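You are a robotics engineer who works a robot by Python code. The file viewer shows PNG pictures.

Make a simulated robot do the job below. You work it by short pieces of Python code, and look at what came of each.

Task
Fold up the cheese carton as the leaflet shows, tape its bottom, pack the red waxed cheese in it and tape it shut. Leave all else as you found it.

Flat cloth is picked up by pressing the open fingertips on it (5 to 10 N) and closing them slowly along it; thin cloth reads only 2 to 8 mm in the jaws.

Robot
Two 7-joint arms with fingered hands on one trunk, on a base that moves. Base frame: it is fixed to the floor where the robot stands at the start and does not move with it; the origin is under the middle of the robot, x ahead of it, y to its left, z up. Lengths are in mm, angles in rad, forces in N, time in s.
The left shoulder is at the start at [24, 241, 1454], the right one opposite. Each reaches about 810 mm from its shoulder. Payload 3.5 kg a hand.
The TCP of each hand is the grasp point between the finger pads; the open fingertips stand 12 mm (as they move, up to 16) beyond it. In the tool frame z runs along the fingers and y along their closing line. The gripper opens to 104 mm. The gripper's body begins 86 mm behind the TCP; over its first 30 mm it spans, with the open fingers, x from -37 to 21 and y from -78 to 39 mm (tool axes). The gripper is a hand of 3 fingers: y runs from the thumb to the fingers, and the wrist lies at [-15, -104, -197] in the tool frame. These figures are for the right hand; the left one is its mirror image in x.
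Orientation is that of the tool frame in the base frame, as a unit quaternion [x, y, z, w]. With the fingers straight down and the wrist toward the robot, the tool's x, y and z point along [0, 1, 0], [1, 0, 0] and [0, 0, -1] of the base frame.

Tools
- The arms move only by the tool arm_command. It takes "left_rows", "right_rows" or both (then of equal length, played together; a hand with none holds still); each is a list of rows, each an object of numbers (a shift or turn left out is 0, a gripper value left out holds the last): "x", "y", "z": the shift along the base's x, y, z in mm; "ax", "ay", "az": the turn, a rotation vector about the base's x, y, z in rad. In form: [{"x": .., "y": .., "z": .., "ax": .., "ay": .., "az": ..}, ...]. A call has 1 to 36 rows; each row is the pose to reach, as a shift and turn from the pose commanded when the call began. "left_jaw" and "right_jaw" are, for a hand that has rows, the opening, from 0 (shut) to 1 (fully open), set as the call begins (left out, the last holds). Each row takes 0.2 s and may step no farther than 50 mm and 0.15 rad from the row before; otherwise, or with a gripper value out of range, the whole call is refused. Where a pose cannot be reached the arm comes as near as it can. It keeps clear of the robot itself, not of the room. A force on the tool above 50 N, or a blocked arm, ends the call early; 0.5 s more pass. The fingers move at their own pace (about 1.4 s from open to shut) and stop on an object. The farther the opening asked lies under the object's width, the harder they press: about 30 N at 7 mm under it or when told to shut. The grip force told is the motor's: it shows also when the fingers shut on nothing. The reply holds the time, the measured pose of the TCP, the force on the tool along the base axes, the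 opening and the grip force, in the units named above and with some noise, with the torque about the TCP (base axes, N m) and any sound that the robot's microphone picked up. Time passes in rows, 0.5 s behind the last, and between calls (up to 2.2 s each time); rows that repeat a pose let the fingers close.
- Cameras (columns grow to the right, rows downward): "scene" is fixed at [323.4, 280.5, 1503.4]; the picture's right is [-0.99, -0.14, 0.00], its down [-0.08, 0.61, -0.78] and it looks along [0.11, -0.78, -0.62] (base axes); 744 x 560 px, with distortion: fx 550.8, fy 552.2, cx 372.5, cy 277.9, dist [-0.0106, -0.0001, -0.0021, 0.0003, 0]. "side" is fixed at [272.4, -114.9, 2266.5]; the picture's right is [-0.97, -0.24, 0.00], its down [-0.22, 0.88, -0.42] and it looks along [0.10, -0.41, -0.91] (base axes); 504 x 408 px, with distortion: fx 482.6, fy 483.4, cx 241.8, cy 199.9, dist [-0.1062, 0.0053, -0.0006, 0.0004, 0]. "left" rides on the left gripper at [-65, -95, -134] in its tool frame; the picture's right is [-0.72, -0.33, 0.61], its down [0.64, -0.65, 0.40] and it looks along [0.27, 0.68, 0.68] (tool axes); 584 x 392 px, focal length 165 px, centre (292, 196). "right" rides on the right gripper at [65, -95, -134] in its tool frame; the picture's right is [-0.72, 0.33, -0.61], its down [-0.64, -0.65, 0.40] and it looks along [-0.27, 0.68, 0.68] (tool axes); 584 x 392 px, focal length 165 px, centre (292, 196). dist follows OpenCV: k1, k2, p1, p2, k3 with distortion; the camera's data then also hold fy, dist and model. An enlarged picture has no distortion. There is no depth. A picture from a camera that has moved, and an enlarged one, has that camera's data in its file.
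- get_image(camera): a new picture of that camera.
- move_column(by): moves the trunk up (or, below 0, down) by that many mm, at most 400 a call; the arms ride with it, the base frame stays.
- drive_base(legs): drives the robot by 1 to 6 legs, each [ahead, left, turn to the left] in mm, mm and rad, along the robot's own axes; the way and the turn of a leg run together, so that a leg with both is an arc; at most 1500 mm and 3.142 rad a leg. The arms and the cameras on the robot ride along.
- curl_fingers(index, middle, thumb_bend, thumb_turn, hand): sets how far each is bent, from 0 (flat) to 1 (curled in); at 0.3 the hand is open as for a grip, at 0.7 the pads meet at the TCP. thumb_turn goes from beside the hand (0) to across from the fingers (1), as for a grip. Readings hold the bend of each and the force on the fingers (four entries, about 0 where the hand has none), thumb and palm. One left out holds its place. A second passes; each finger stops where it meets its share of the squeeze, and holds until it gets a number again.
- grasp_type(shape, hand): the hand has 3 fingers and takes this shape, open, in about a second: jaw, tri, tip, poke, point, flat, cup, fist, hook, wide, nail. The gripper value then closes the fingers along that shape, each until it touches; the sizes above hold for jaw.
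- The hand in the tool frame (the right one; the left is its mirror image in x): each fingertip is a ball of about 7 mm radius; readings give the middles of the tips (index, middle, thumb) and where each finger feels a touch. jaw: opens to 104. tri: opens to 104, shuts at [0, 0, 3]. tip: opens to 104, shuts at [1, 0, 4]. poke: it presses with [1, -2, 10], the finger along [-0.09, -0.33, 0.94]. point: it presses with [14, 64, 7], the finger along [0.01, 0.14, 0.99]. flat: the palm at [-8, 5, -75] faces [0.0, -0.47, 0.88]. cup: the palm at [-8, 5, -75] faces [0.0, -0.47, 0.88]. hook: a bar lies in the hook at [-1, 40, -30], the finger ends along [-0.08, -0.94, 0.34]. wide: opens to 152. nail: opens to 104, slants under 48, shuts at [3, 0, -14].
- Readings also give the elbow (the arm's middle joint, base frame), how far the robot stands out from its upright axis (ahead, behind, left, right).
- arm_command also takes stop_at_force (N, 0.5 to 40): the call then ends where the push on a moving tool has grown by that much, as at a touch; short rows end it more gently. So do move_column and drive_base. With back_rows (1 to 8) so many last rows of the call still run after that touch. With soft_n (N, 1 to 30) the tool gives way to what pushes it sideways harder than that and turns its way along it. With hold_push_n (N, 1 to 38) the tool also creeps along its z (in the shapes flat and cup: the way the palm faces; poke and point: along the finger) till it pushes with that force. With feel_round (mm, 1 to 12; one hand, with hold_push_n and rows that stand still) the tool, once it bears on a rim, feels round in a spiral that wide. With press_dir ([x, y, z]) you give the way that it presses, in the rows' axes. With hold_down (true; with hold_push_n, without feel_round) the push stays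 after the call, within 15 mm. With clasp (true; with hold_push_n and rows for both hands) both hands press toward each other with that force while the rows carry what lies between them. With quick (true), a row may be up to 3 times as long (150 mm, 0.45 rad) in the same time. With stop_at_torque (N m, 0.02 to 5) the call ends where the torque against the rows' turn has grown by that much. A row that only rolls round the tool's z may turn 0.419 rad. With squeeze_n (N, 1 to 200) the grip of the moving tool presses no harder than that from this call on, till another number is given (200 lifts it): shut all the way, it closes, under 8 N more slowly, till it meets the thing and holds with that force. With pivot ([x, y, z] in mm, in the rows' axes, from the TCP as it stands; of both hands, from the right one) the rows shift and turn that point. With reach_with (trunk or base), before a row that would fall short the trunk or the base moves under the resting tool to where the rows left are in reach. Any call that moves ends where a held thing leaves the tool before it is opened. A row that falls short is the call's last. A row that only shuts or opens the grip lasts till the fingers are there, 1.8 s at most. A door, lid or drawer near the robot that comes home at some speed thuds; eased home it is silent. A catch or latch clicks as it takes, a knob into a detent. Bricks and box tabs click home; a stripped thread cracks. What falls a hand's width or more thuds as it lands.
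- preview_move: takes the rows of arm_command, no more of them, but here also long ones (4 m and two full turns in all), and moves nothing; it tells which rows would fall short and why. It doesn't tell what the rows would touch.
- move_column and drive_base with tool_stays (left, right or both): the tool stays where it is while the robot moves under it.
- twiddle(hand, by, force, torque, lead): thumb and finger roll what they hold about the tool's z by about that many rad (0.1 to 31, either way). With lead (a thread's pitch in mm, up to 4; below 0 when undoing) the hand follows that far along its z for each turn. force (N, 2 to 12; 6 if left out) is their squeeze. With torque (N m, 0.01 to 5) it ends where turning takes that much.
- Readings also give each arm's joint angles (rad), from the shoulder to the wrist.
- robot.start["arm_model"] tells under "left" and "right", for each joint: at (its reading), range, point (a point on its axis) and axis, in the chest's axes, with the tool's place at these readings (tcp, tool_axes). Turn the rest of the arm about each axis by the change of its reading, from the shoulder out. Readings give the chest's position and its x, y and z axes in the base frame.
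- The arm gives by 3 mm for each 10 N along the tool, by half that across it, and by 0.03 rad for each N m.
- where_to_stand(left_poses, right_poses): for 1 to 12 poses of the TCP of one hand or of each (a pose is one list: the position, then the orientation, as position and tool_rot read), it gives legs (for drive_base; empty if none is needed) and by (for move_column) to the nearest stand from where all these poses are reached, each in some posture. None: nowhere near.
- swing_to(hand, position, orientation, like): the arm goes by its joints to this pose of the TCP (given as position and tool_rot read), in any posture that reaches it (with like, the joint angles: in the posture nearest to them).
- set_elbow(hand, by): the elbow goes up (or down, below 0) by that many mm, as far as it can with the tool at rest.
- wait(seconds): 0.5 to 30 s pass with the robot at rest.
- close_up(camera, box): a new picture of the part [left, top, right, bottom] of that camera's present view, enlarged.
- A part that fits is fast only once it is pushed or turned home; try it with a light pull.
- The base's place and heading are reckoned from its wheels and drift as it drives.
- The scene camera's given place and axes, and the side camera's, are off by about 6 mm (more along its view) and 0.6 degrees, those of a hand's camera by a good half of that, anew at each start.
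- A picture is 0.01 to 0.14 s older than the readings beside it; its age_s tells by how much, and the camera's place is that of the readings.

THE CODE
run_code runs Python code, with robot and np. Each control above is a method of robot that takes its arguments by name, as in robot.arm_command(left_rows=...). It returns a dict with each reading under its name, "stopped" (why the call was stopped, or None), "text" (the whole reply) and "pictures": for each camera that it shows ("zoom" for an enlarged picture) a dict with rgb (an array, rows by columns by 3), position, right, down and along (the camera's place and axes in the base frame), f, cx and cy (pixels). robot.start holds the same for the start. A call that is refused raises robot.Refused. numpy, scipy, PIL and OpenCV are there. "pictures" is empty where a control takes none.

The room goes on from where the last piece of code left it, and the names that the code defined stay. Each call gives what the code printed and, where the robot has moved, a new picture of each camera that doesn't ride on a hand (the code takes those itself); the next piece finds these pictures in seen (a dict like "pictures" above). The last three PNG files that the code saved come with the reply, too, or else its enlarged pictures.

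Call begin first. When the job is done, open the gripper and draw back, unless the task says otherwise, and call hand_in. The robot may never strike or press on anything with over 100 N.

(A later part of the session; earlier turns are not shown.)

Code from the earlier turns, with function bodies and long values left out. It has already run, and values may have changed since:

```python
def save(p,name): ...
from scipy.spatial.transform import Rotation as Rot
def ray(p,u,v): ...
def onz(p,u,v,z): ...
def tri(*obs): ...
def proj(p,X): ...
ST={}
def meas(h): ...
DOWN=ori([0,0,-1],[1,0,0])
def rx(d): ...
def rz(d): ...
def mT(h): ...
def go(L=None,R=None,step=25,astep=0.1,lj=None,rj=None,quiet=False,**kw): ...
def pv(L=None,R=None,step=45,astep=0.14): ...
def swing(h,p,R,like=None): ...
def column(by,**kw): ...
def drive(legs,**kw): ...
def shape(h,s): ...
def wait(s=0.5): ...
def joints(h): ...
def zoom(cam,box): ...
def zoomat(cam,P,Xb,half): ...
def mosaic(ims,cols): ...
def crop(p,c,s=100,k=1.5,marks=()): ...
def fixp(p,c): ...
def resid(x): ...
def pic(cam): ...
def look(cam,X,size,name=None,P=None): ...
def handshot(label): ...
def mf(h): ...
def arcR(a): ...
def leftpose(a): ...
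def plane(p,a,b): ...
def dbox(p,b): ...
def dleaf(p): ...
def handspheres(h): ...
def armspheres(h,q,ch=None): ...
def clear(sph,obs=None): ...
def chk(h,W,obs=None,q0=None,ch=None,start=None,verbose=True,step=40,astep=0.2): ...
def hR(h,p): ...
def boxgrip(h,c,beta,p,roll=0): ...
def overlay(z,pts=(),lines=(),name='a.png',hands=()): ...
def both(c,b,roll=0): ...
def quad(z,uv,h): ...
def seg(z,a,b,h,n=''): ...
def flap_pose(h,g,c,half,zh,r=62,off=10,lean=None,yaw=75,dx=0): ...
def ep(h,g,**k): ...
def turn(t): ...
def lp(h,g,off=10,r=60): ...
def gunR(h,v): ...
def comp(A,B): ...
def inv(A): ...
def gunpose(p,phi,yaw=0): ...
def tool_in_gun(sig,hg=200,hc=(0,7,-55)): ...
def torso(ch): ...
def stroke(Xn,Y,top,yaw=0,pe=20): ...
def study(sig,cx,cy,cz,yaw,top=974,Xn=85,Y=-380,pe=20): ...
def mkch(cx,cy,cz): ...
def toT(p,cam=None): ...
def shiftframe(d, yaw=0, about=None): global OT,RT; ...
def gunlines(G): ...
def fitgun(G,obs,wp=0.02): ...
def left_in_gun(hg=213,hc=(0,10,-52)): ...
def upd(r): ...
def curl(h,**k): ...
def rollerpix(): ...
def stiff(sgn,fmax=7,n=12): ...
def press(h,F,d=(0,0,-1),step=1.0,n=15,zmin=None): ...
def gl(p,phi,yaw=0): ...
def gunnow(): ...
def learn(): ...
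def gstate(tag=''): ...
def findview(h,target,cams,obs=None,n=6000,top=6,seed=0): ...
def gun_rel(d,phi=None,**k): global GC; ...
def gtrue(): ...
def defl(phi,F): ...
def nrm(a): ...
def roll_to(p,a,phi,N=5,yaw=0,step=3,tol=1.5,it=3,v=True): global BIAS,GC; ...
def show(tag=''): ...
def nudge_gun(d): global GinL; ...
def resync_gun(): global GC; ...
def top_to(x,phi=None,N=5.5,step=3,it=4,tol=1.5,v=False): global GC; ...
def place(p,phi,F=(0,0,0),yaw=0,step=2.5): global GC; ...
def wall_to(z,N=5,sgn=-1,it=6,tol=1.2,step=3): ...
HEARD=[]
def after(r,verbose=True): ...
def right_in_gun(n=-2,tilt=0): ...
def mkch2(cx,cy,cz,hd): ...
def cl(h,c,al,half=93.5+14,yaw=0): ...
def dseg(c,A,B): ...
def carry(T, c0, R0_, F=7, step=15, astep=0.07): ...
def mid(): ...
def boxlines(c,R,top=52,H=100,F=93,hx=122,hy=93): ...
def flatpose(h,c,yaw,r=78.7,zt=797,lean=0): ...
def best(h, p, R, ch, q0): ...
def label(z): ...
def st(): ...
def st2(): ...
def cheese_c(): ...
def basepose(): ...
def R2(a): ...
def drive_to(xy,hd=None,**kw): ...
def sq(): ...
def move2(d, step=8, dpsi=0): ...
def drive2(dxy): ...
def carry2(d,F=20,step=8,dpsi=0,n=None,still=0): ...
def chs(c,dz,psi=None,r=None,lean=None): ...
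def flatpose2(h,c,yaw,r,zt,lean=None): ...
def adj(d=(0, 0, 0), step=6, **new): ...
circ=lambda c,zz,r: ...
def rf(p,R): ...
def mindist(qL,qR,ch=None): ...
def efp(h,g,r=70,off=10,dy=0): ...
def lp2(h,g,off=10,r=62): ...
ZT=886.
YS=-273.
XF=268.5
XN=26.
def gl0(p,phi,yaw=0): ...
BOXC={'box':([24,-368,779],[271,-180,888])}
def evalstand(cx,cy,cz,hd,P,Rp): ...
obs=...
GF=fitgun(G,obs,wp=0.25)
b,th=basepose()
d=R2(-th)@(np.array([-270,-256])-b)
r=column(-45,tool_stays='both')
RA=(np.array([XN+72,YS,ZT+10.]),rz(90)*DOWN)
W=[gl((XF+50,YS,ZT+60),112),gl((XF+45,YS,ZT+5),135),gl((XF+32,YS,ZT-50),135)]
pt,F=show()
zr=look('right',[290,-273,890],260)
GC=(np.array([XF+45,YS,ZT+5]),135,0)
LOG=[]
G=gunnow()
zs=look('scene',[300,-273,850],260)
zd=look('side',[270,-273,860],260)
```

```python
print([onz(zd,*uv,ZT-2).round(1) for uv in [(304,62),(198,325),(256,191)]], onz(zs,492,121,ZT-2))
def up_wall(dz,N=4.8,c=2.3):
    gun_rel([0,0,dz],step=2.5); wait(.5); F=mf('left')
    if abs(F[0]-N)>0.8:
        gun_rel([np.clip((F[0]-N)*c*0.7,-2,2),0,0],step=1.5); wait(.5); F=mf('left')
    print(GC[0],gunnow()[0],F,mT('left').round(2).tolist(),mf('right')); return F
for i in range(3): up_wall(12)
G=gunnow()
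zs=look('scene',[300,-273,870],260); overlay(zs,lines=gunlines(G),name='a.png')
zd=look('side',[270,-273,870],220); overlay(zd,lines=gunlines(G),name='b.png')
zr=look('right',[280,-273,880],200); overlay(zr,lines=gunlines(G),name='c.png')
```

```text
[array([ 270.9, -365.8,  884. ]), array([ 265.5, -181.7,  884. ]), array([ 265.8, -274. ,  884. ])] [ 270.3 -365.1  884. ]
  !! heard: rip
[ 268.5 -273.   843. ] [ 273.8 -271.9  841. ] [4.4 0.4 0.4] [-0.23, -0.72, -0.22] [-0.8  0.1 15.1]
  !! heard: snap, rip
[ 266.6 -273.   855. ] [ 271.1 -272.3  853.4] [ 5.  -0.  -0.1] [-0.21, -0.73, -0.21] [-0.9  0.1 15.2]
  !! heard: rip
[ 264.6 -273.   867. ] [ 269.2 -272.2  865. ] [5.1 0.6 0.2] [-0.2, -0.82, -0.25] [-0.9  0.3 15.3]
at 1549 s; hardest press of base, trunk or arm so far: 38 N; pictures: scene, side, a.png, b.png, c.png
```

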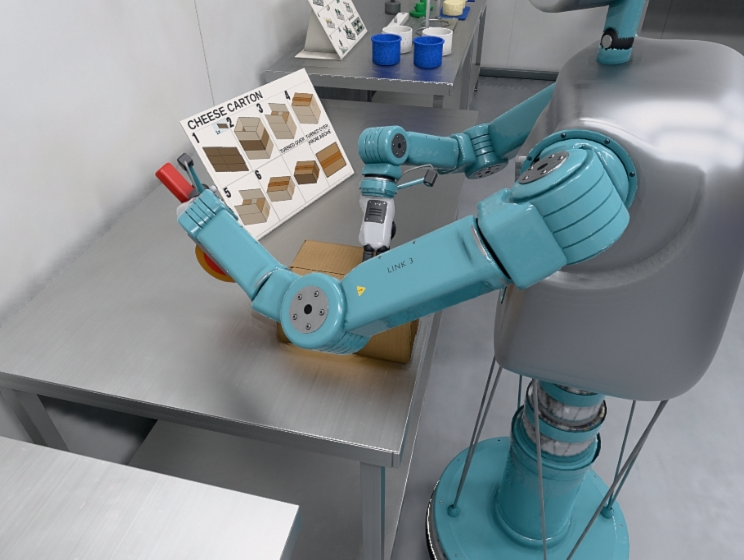

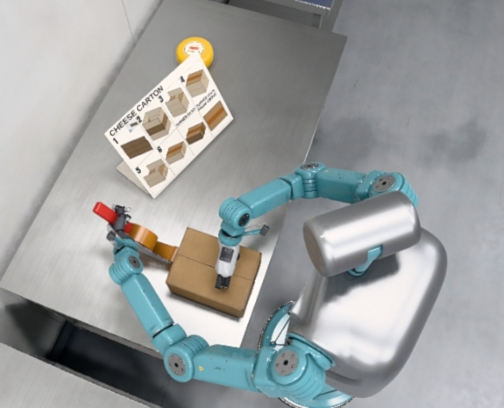

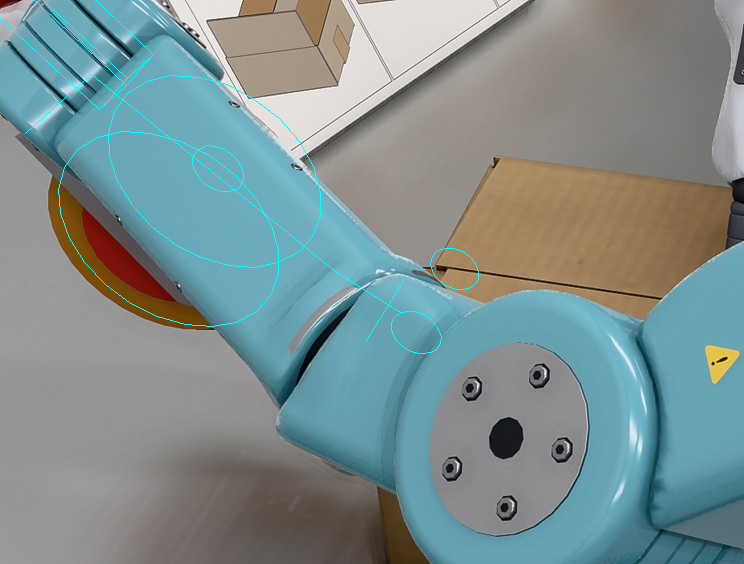

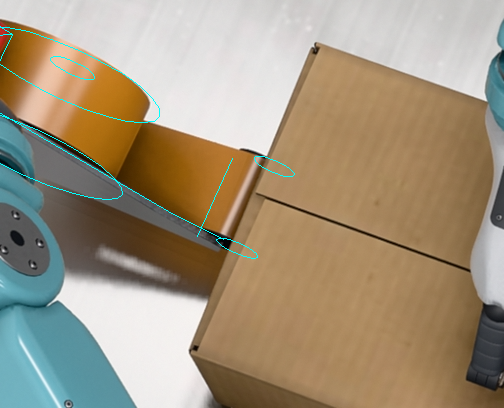

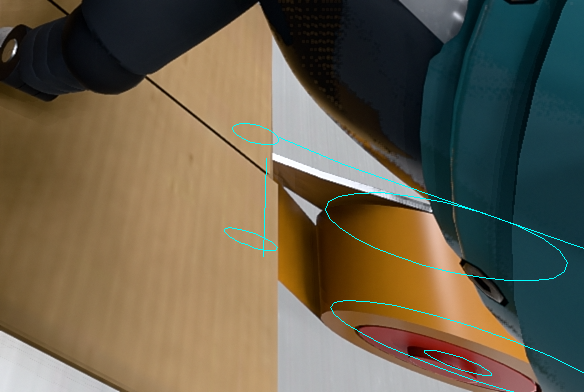

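```python
print(HEARD[-8:]); print([ (i,x) for i,x in enumerate(HEARD) if 'snap' in x], len(HEARD))
P=pic('left'); save(P,'a.png'); print(P['position'],proj(P,[268,-273,835]),(np.array([268,-273,835])-P['position'])@P['along'])
zl=look('left',[268,-273,840],160,'b.png')
```

```text
['heard: snap', 'heard: thud', 'heard: rip', 'heard: rip', 'heard: snap, rip', 'heard: rip']
[(0, 'heard: snap'), (4, 'heard: snap, rip')] 6
[ 391.1 -210.2 1110.5] [121.8 354.3] 178.40903650125657
at 1549 s; hardest press of base, trunk or arm so far: 38 N; pictures: a.png, b.png
```

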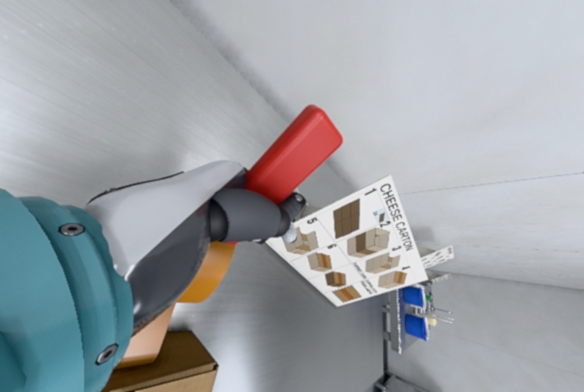

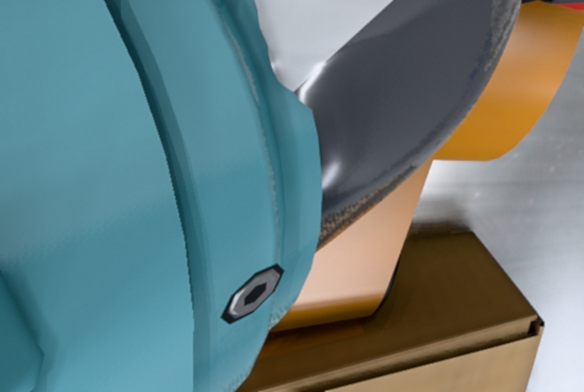

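```python
G=gunnow()
zl=look('left',[290,-290,880],200); overlay(zl,lines=gunlines(G),name='a.png')
def rotgun(G,th,piv=(203,41,0)):
    g=G[0]+G[1].apply(piv); Q=Rot.from_rotvec([0,th,0]); return (g+Q.apply(G[0]-g),Q*G[1])
for th,nm in [(-0.09,'b')]:
    H=rotgun(G,th); print(H[0]); overlay(zl,lines=gunlines(H),name='b.png')
    overlay(zd,lines=gunlines(H),name='c.png')
print(ST['left_fingertips'],ST['left_touch'],ST['left_finger forces'])
```

```text
[ 280.5 -272.2  850.2]
[[-4.2, -12.3, -20.2], [8.6, -8.1, -52.9], [-25.7, 26.7, -24.5]] [[-10.2, 20.4, -59.7], [10.7, 19.8, -40.0], [-19.5, -2.1, -43.3]] [23.0, 44.3, 0.0, 0.0, 30.9, 26.8]
at 1549 s; hardest press of base, trunk or arm so far: 38 N; pictures: a.png, b.png, c.png
```

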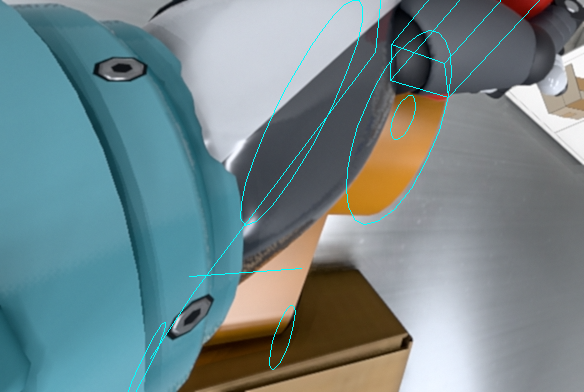

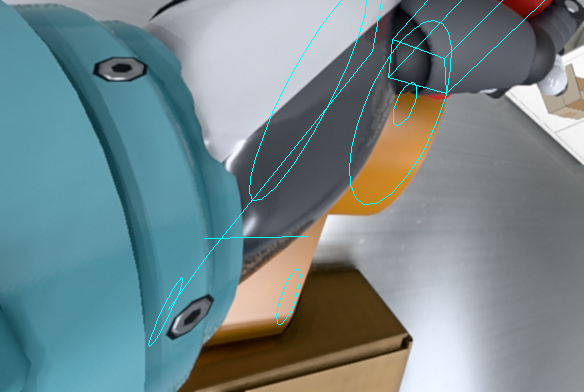

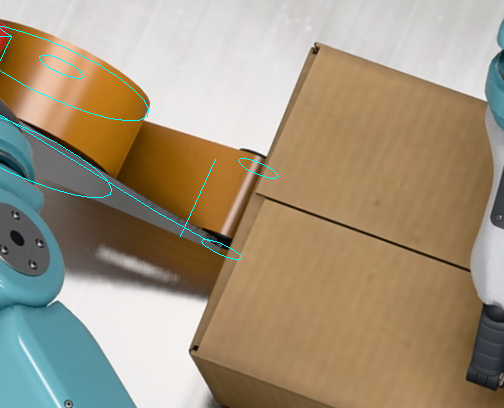

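```python
gun_rel([-1.5,0,10],step=2.5); wait(.5); print(gunnow()[0],mf('left'))
gun_rel([-1,0,9],step=2.5); wait(.5); print(gunnow()[0],mf('left'))
G=gunnow(); H=rotgun(G,-0.07)
zl=look('left',[290,-290,890],200); overlay(zl,lines=gunlines(H),name='a.png')
zd=look('side',[270,-273,880],220); overlay(zd,lines=gunlines(H),name='b.png')
zr=look('right',[280,-273,885],160); overlay(zr,lines=gunlines(H),name='c.png'); print(H[0])
```

```text
[ 265.9 -272.4  873.3] [ 3.5  0.7 -0.1]
[ 266.8 -272.   881.7] [ 3.9 -0.1 -0.1]
[ 275.5 -272.   870.1]
at 1553 s; hardest press of base, trunk or arm so far: 38 N; pictures: scene, side, a.png, b.png, c.png
```

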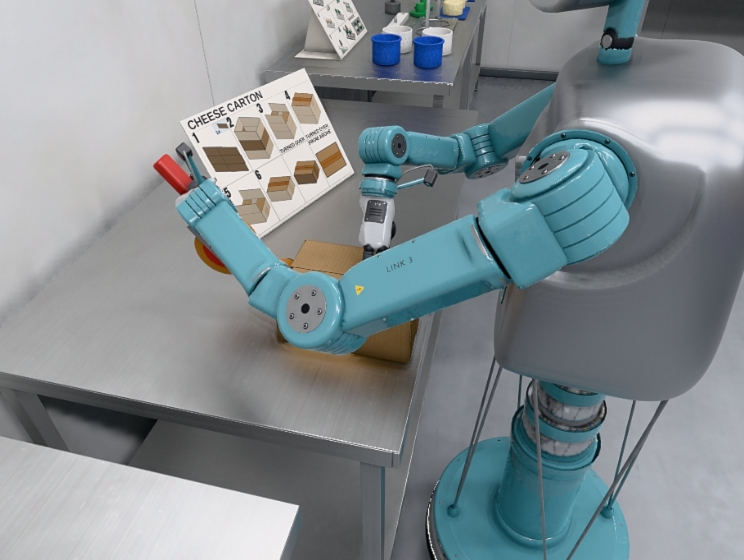

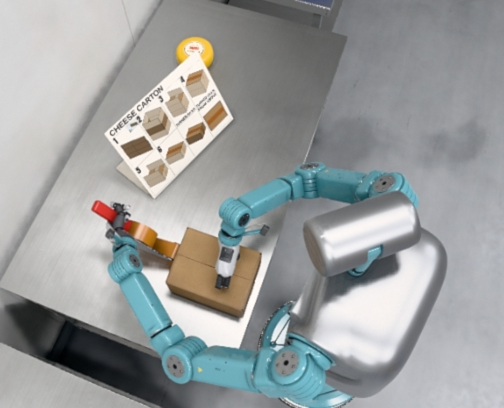

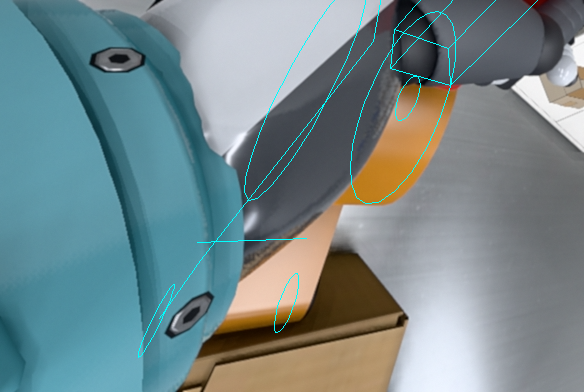

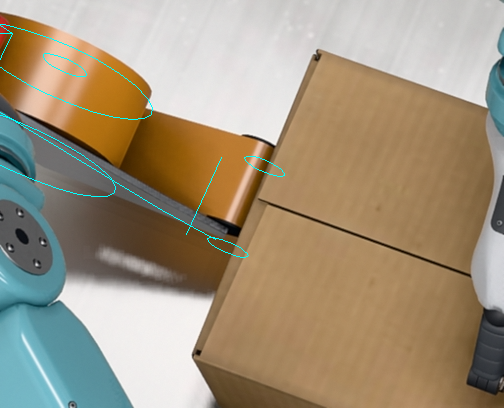

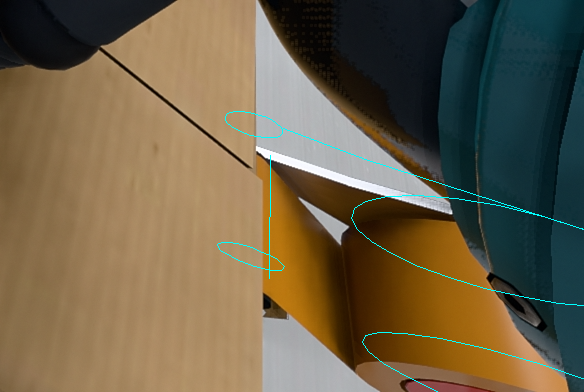

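```python
print(ST['left_fingertips'],ST['left_touch'],ST['left_finger forces'])
for i in range(4):
    gun_rel([4,0,-2],step=2); wait(.5); print(gunnow()[0],mf('left'),mT('left').round(2).tolist())
    if mf('left')[0]<0.4: break
G=gunnow()
zl=look('left',[290,-290,890],200); overlay(zl,lines=gunlines(G),name='a.png')
zd=look('side',[290,-273,880],260); overlay(zd,lines=gunlines(G),name='b.png')
zr=look('right',[300,-273,885],200); overlay(zr,lines=gunlines(G),name='c.png')
print(ST['left_fingertips'],ST['left_touch'],ST['left_finger forces'])
```

```text
[[-3.8, -11.0, -19.3], [9.2, -8.9, -52.3], [-29.2, 25.4, -25.4]] [[-9.8, 22.7, -59.7], [10.9, 20.3, -40.5], [-20.6, -1.3, -43.0]] [23.3, 38.7, 0.0, 0.0, 32.0, 26.9]
[ 269.2 -272.4  881.3] [ 3.5  0.2 -0.1] [-0.24, -0.65, -0.13]
[ 271.9 -273.4  880.7] [ 2.2 -0.3  0.5] [-0.24, -0.49, -0.06]
[ 274.8 -271.7  877.9] [1.  0.2 0.2] [-0.25, -0.33, -0.03]
[ 278.6 -272.7  878.7] [-0.  -0.3 -0.1] [-0.25, -0.17, 0.0]
[[-4.0, -11.6, -20.0], [8.8, -9.7, -52.5], [-30.3, 27.3, -24.5]] [[-11.5, 22.2, -61.9], [9.1, -3.1, -42.2], [-21.8, -1.9, -43.3]] [24.4, 39.2, 0.0, 0.1, 30.5, 31.1]
at 1559 s; hardest press of base, trunk or arm so far: 38 N; pictures: scene, side, a.png, b.png, c.png
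```

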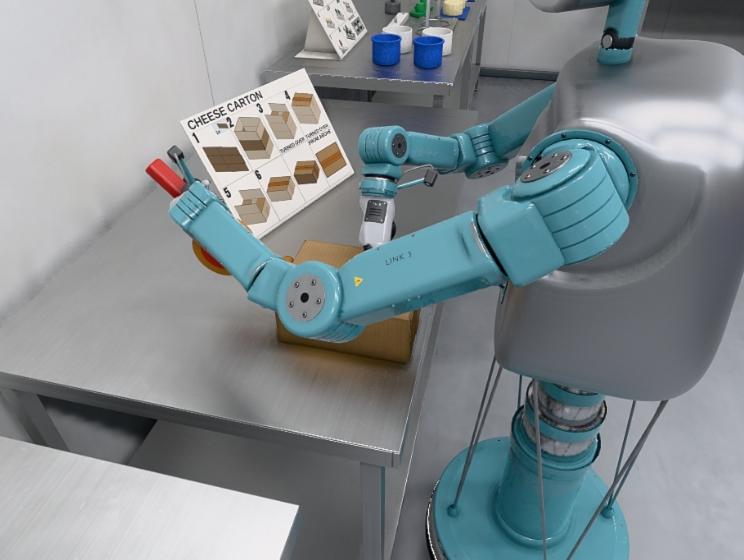

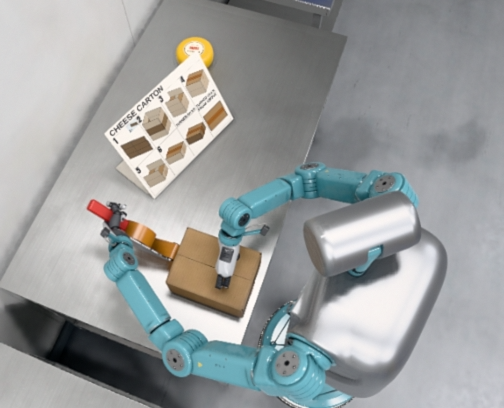

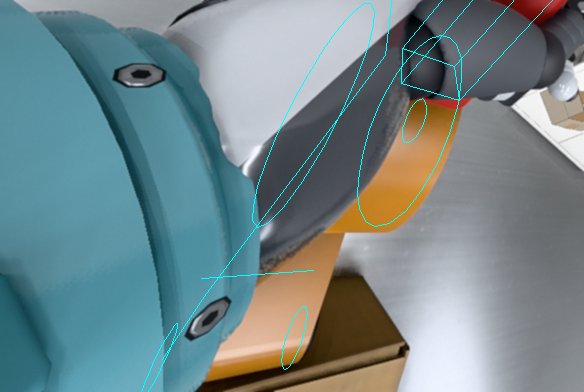

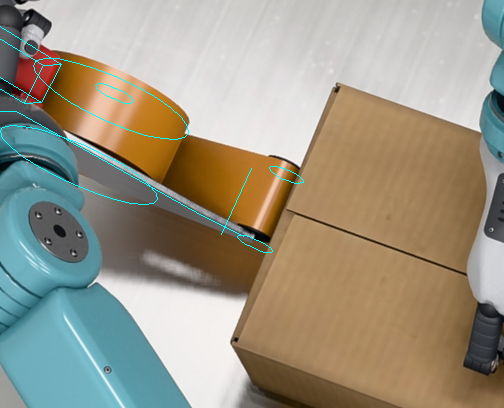

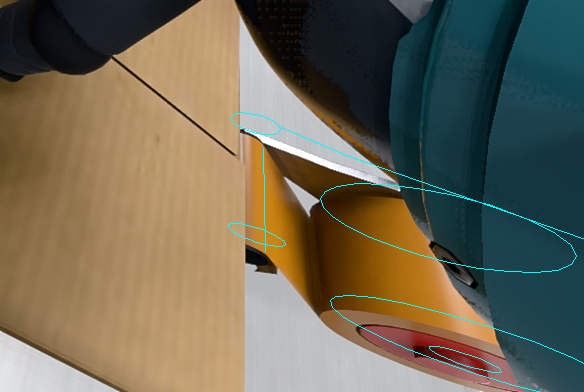

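```python
obs=[(zd,'roller',(285,163)),(zd,'roller2',(256,236)),(zl,'roller',(308,352))]
GF=fitgun(G,obs[:2]+[(zd,np.array([213,32.5,-1.]),proj(zd,G[0]+G[1].apply([213,32.5,-1]))),(zl,np.array([213,32.5,-1.]),proj(zl,G[0]+G[1].apply([213,32.5,-1])))],wp=0.15); print(GF[0])
n0=len(HEARD)
gun_rel([3,0,8],step=2); gun_rel([0,0,16],step=2.5); wait(.5); print(gunnow()[0],mf('left'),HEARD[n0:])
G=gunnow()
zl=look('left',[290,-290,890],200); overlay(zl,lines=gunlines(G),name='a.png')
zd=look('side',[290,-273,890],260); overlay(zd,lines=gunlines(G),name='b.png')
zr=look('right',[300,-273,895],200); overlay(zr,lines=gunlines(G),name='c.png')
```

```text
fit shift [ 3.1 -6.7 -2.5] rot [-1.5 -1.7  1.4] res [ 0.2  1.1  0.3 -0.8 -0.4  0.2  0.4 -0.1]
[ 281.7 -279.4  876.2]
[ 281.1 -273.5  900.3] [-0.3  0.2 -0.1] []
at 1562 s; hardest press of base, trunk or arm so far: 38 N; pictures: scene, side, a.png, b.png, c.png
```

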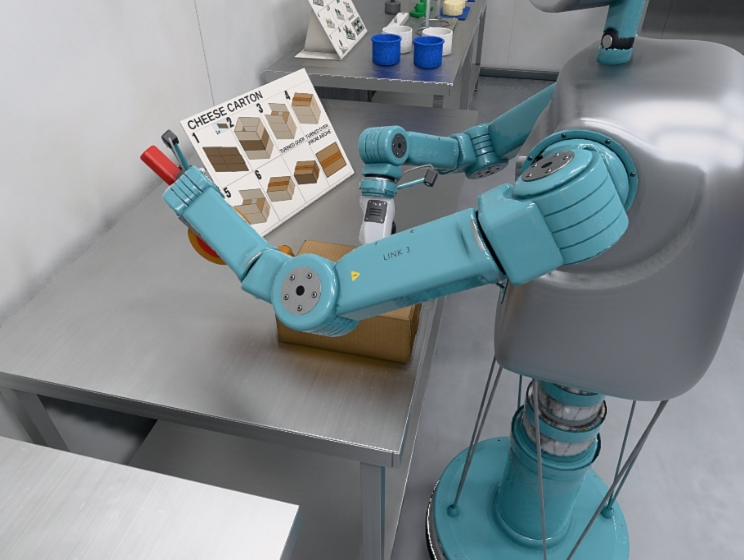

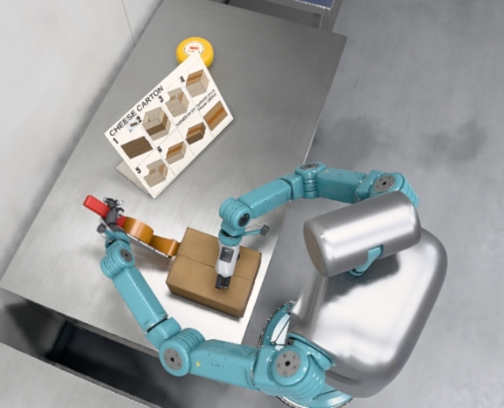

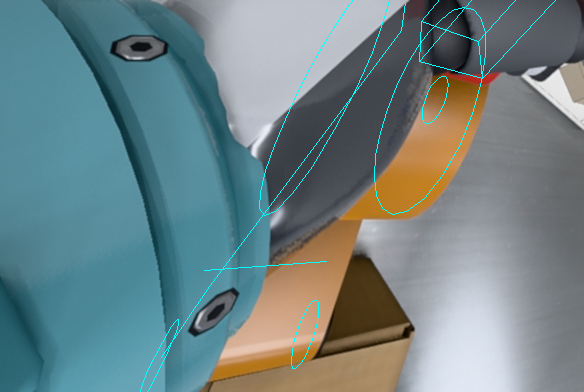

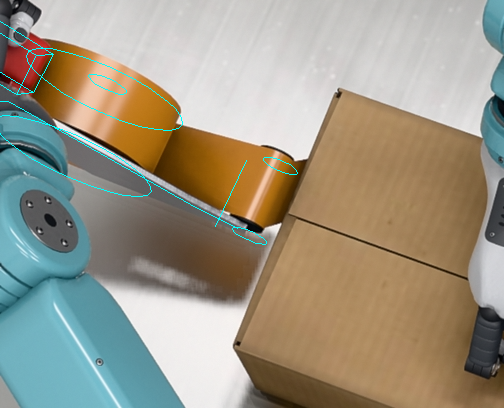

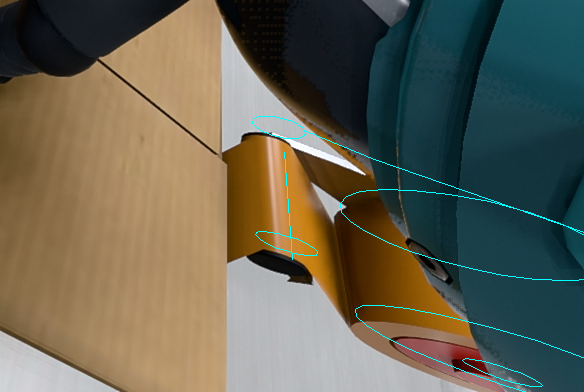

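```python
n0=len(HEARD)
gun_rel([45,0,5],step=4); wait(.5); print(gunnow()[0],mf('left'),HEARD[n0:])
G=gunnow()
zl=look('left',[268,-280,850],150,'a.png'); overlay(zl,lines=[[[268.5,y,z_] for y in (-365,-181)] for z_ in (780,806,826,846,866,885)],name='b.png')
zd=look('side',[290,-273,890],260,'c.png')
```

```text
[ 325.4 -272.6  907. ] [-0.2  0.3  0.1] []
at 1566 s; hardest press of base, trunk or arm so far: 38 N; pictures: scene, side, a.png, b.png, c.png
```

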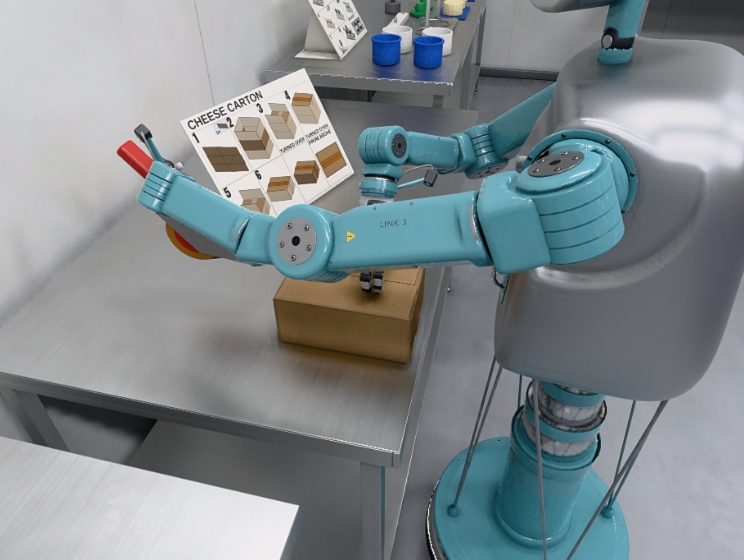

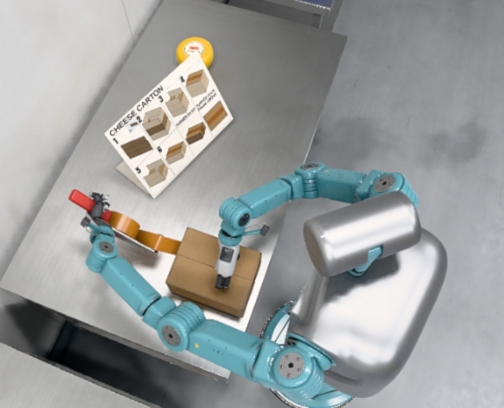

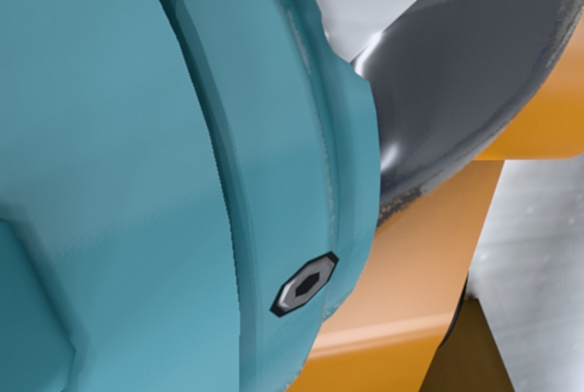

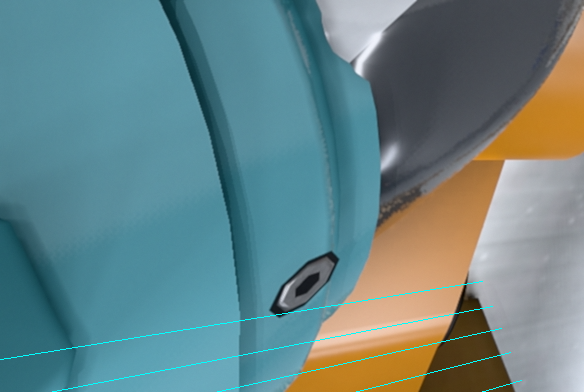

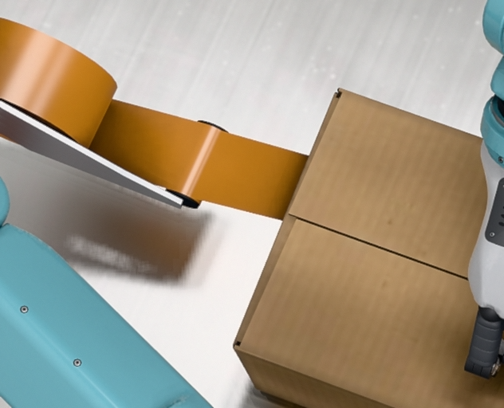

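```python
print('side cam',zd['position'])
print('roller',onz(zd,212,130,905),onz(zd,183,197,905))
print('span at wall',onz(zd,308,155,862),onz(zd,283,218,862),'seam',onz(zd,290,214,886),'corners',onz(zd,339,90,885),onz(zd,235,346,885))
zr=look('right',[300,-273,885],220); overlay(zr,lines=gunlines(G),name='c.png')
zs=look('scene',[310,-273,870],260); overlay(zs,lines=gunlines(G),name='a.png')
overlay(zd,lines=gunlines(G),name='b.png')
```

```text
side cam [ -79.1   91.4 2267.4]
roller [ 331.5 -304.9  905. ] [ 330.4 -256.8  905. ]
span at wall [ 277.1 -322.8  862. ] [ 275.5 -276.7  862. ] seam [ 266.2 -274.5  886. ] corners [ 269.7 -365.1  885. ] [ 264.9 -182.6  885. ]
at 1566 s; hardest press of base, trunk or arm so far: 38 N; pictures: c.png, a.png, b.png
```

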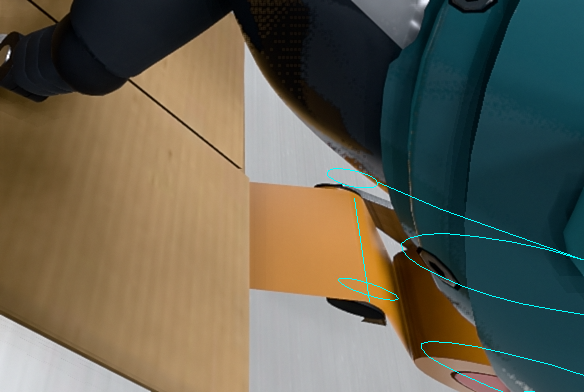

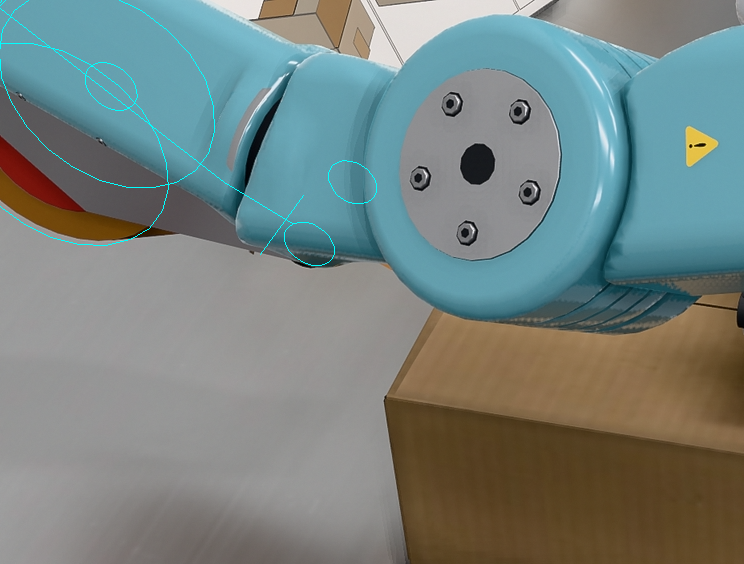

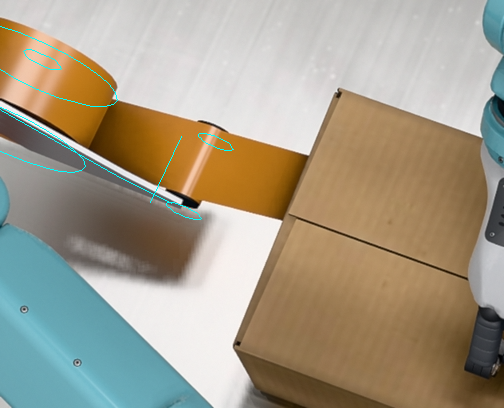

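```python
def line3(A,B):
    Ns=[]
    for z_,a,b in (A,B):
        o,d1=ray(z_,*a); _,d2=ray(z_,*b); n=np.cross(d1,d2); n/=np.linalg.norm(n); Ns.append((n,n@o))
    def at(x):
        M=np.array([Ns[0][0],Ns[1][0],[1,0,0]]); return np.linalg.solve(M,[Ns[0][1],Ns[1][1],x])
    return at
print(zr['position'])
l=line3((zd,(200,201),(283,218)),(zr,(340,187),(249,183))); r_=line3((zd,(222,130),(308,155)),(zr,(335,297),(249,289)))
for x in (320,295,268.5): print(x,l(x),r_(x))
print('right cam seam end',onz(zr,244,169,886),'roller ends',tri((zd,212,129),(zr,356,309)),tri((zd,183,198),(zr,340,191)))
```

```text
[  32.2 -365.1 1030.7]
320 [ 320.  -254.4  916.7] [ 320.  -301.3  924.8]
295 [ 295.  -264.4  894.5] [ 295.  -310.7  898.2]
268.5 [ 268.5 -275.   870.9] [ 268.5 -320.7  870.1]
right cam seam end [ 253.4 -274.2  886. ] roller ends (array([ 333.4, -306.2,  897.4]), [1.5, 1.5]) (array([ 330.5, -255.3,  899. ]), [2.6, 2.6])
at 1566 s; hardest press of base, trunk or arm so far: 38 N; pictures: none, as the robot has not moved
```

```python
wait(.5); print(ST['left_bend'],ST['left_fingertips'],ST['left_finger forces'])
curl('left',index=1.0,middle=0.975,thumb_bend=1.0,thumb_turn=float(ST['left_bend'][3]))
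curl('left',index=1.0)
wait(2); print(ST['left_bend'],ST['left_fingertips'],ST['left_finger forces'],HEARD[n0:])
G=gunnow()
zd=look('side',[390,-273,950],330); overlay(zd,lines=gunlines(G),name='b.png')
zs=look('scene',[400,-273,960],330); overlay(zs,lines=gunlines(G),name='a.png')
zd2=look('side',[310,-280,895],130,'c.png')
```

```text
[0.82, 0.97, 0.98, 0.81] [[-4.0, -11.6, -20.0], [8.8, -9.7, -52.5], [-30.3, 27.3, -24.5]] [24.3, 39.1, 0.0, 0.0, 30.5, 31.4]
bend [0.85, 0.97, 0.97, 0.83] tips [[-4.2, -13.8, -27.7], [10.7, -9.7, -51.9], [-22.7, 27.1, -23.3]] ff [26.0, 31.7, 0.0, 0.0, 38.0, 26.3] touch [[-10.1, 20.5, -59.8], [9.9, 18.6, -39.8], [-17.7, -2.2, -42.3]] g 61.1 F [-0.1  0.  -0.1] [-0.7 -0.2 14.8] M [-0.25, -0.11, -0.02]
bend [0.87, 0.97, 0.98, 0.83] tips [[-5.2, -13.1, -31.7], [9.3, -8.6, -52.5], [-19.3, 26.8, -22.5]] ff [25.9, 37.3, 0.0, 0.1, 50.5, 28.0] touch [[-10.5, 23.5, -60.7], [10.0, 18.8, -40.5], [-15.2, -1.3, -40.2]] g 70.7 F [-0.3  0.1 -0.1] [-0.8  0.3 15.2] M [-0.25, -0.15, -0.02]
[0.87, 0.97, 0.98, 0.83] [[-5.2, -13.1, -31.7], [9.3, -8.6, -52.5], [-19.3, 26.8, -22.5]] [25.9, 37.4, 0.0, 0.0, 50.6, 28.0] []
at 1571 s; hardest press of base, trunk or arm so far: 38 N; pictures: scene, side, b.png, a.png, c.png
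```

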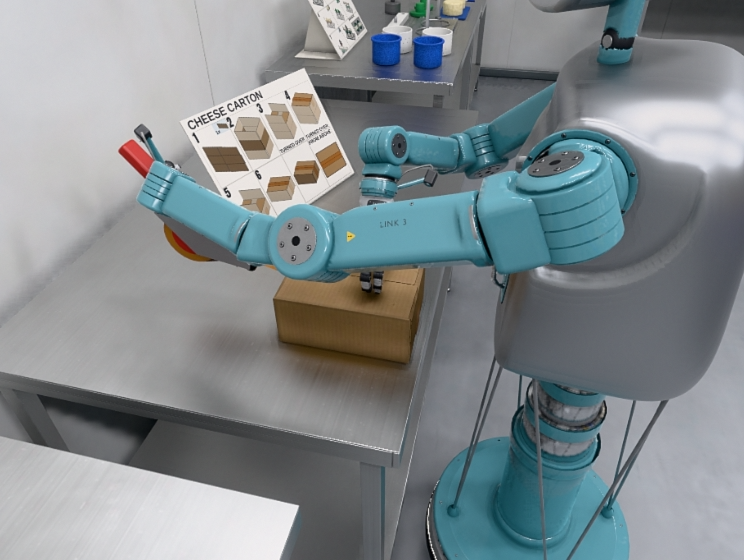

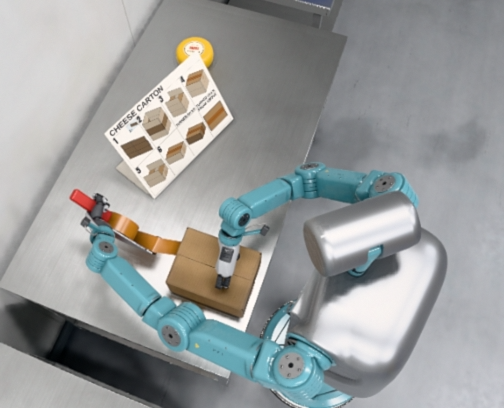

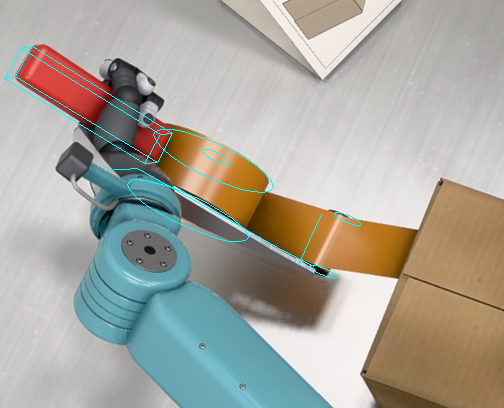

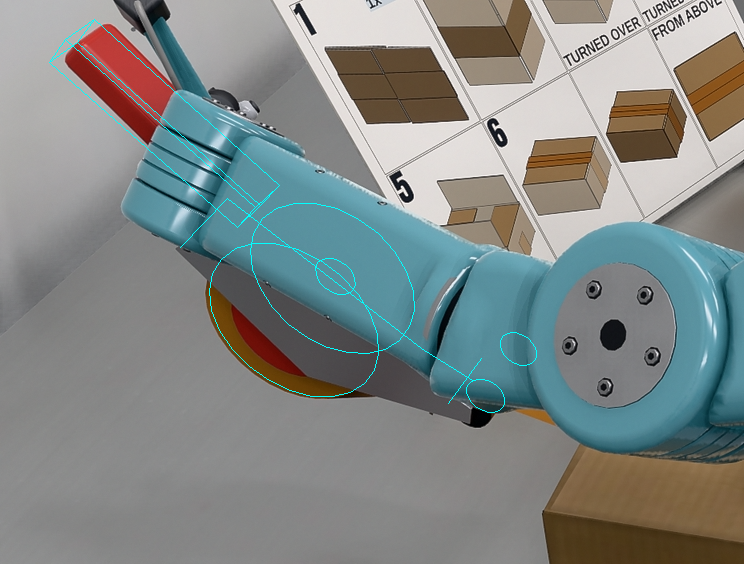

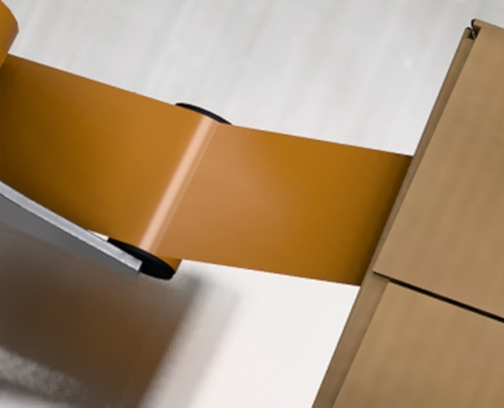

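```python
obs=[(zd2,'roller2',(142,258)),(zd2,'roller',(202,122)),(zs,'roller2',(474,411)),(zd,'hend',(31,63)),(zs,'hend',(88,42)),(zs,'plate2',(180,249))]
GF=fitgun(G,obs,wp=0.15); print(GF[0],GF[1].as_matrix().round(3).tolist())
overlay(zd,lines=gunlines(GF),name='b.png'); overlay(zs,lines=gunlines(GF),name='a.png'); overlay(zd2,lines=gunlines(GF),name='c.png')
seg(zd2,(178,262),(232,125),GF[0][2],'roller front'); seg(zd2,(314,407),(466,28),884,'wall')
print(onz(zd2,412,156,868),onz(zd2,360,285,868),onz(zd2,374,271,886))
```

```text
fit shift [ 12.6  -5.8 -21.2] rot [ 0.7 -5.7  1.3] res [ 1.5  0.3  1.7 -0.   0.9  2.7 -2.2 -1.6 -1.2 -2.3 -0.4  0.6]
[ 338.  -278.3  885.7] [[0.633, 0.774, -0.018], [-0.0, 0.024, 1.0], [0.774, -0.632, 0.016]]
roller front [ 327.6 -255.9] [ 330.3 -305. ] mid [ 328.9 -280.5] len 49.1 ang -86.9
wall [ 267.4 -226.7] [ 271.6 -362.9] mid [ 269.5 -294.8] len 136.3 ang -88.2
[ 275.1 -320.2  868. ] [ 273.7 -273.3  868. ] [ 266.7 -274.5  886. ]
at 1571 s; hardest press of base, trunk or arm so far: 38 N; pictures: b.png, a.png, c.png
```

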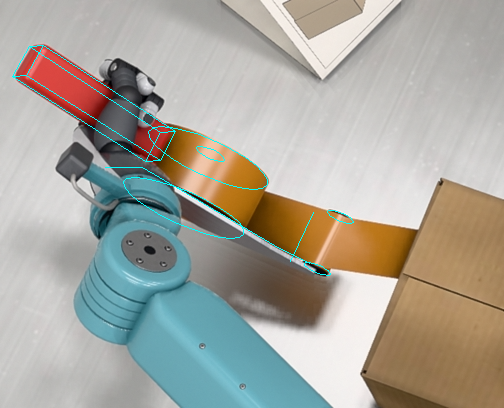

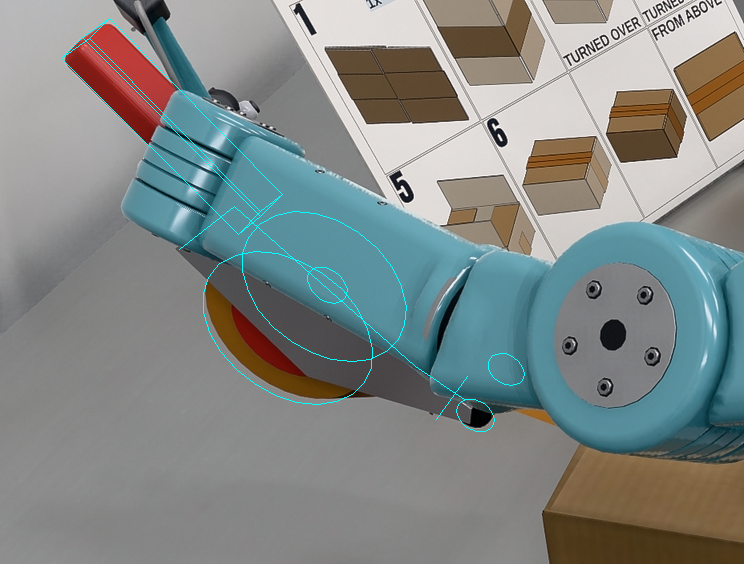

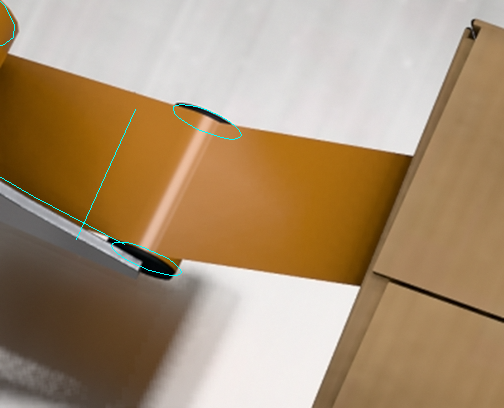

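```python
GF=(GF[0]+[-1,1,3.5],GF[1]); GinL=comp(inv(meas('left')),GF); print(GinL[0])
learn()
def avg(n=6):
    Fs=[];Ms=[]
    for i in range(n): wait(.5); Fs.append(mf('left')); Ms.append(mT('left'))
    return np.mean(Fs,0),np.mean(Ms,0)
YS=-274.
GC=(np.array([XF+45,YS,ZT-5]),135,1.8); go(L=[gl(*GC)],step=4,astep=0.02,quiet=True)
gun_rel([-22,0,-52],step=4); F0,M0=avg(6); print(gunnow()[0],F0,M0.round(3).tolist(),HEARD[n0:])
def contactY(n=6):
    F,M=avg(n); F=F-F0; M=M-M0; p=meas('left')[0]; g=gunnow()[0]
    y=p[1]+((g[0]-12-p[0])*F[1]-M[2]*1000)/F[0]; z_=p[2]+(M[1]*1000+(g[0]-12-p[0])*F[2])/F[0]
    print('roller',g,'F',F.round(2).tolist(),'M',M.round(3).tolist(),'contact y %.0f z %.0f'%(y,z_)); return y,F
for i in range(12):
    gun_rel([-(3 if i<2 else 1.5),0,0],step=1.5); wait(.5)
    if mf('left')[0]>2.3: break
contactY(8); print(HEARD[n0:])
G=gunnow(); zd2=look('side',[290,-275,850],160); overlay(zd2,lines=gunlines(G),name='b.png')
```

```text
[207.2 -22.  -54.9]
ERR [-2.   0.6 -0.3] [-0.1 -0.5 -0.5]
[ 292.6 -274.5  828. ] [-0.1  0.  -0.1] [-0.218, -0.184, 0.003] []
  !! heard: snap
roller [ 280.4 -275.6  827. ] F [3.09, -0.03, -0.05] M [0.007, -0.308, -0.131] contact y -286 z 859
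['heard: snap']
at 1592 s; hardest press of base, trunk or arm so far: 38 N; pictures: scene, side, b.png
```

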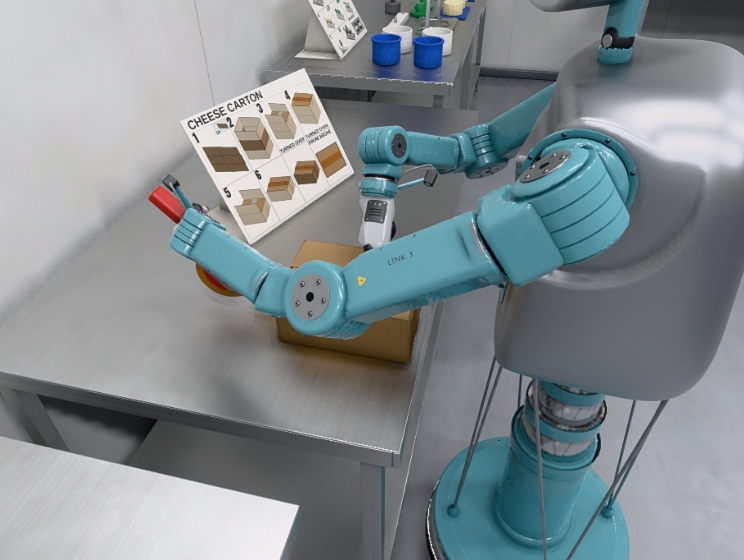

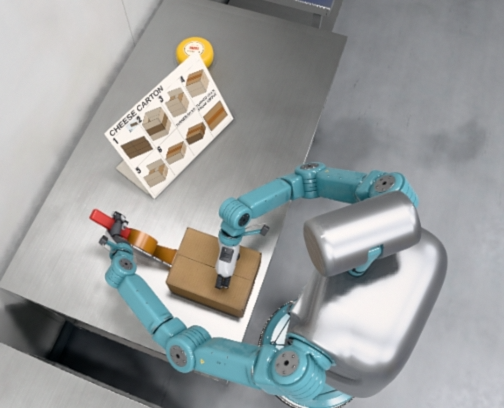

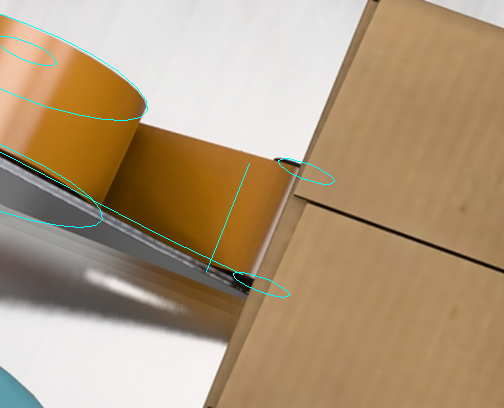

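```python
print(meas('left')[0],gunnow()[0],inv(GinL)[0])
def setyaw(y,back=0):
    global GC
    GC=(GC[0]+[back,0,0],GC[1],y); go(L=[gl(*GC)],step=2.5,astep=0.012,quiet=True)
def holdF(N,tol=0.35,c=1.6):
    for i in range(5):
        wait(.6); f=mf('left')[0]-F0[0]
        if abs(f-N)<tol: break
        gun_rel([np.clip((f-N)*c*0.8,-1.5,2.5),0,0],step=1.5)
setyaw(5.0,back=2); holdF(2.8); contactY(8)
setyaw(-1.5,back=1); holdF(2.8); contactY(8); print(HEARD[n0:])
```

```text
[ 443.9 -330.5  956.2] [ 280.4 -275.6  827. ] [205.3  25.  -60.6]
roller [ 281.6 -274.4  827.3] F [2.89, 0.06, 0.16] M [0.005, -0.297, -0.162] contact y -269 z 844
roller [ 281.4 -275.1  826.5] F [2.71, -0.01, 0.1] M [-0.058, -0.297, -0.131] contact y -290 z 841
['heard: snap']
at 1607 s; hardest press of base, trunk or arm so far: 38 N; pictures: scene, side
```

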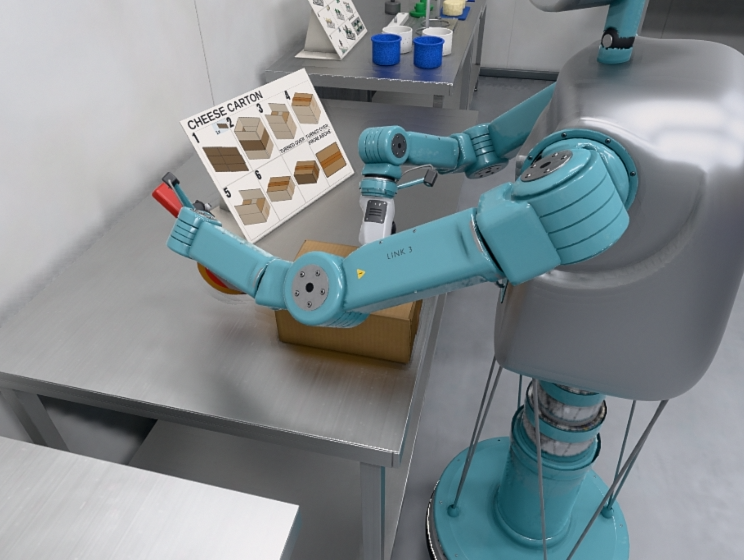

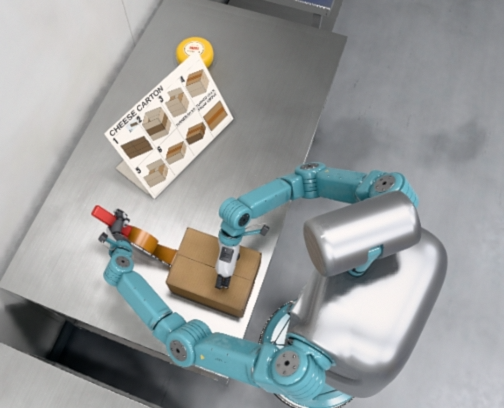

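```python
def cy(n=8):
    F,M=avg(n); F=F-F0; M=M-M0; p=meas('left')[0]; y=p[1]-M[2]*1000/F[0]-5
    print('yaw',GC[2],'roller',gunnow()[0],'F',F.round(2).tolist(),'M',M.round(3).tolist(),'y %.0f'%y); return y
setyaw(8,back=2); holdF(2.8); cy()
G=gunnow(); zd2=look('side',[290,-275,850],160); overlay(zd2,lines=gunlines(G),name='a.png')
setyaw(4.5,back=0); holdF(3.1); cy(); print(HEARD[n0:])
G=gunnow(); zd2=look('side',[290,-275,850],160); overlay(zd2,lines=gunlines(G),name='b.png')
```

```text
yaw 8 roller [ 281.8 -275.   829.1] F [2.59, -0.0, 0.12] M [0.022, -0.295, -0.135] y -266
yaw 4.5 roller [ 279.3 -273.4  827.8] F [2.11, 0.02, 0.14] M [-0.014, -0.292, -0.127] y -266
['heard: snap']
at 1627 s; hardest press of base, trunk or arm so far: 38 N; pictures: scene, side, a.png, b.png
```

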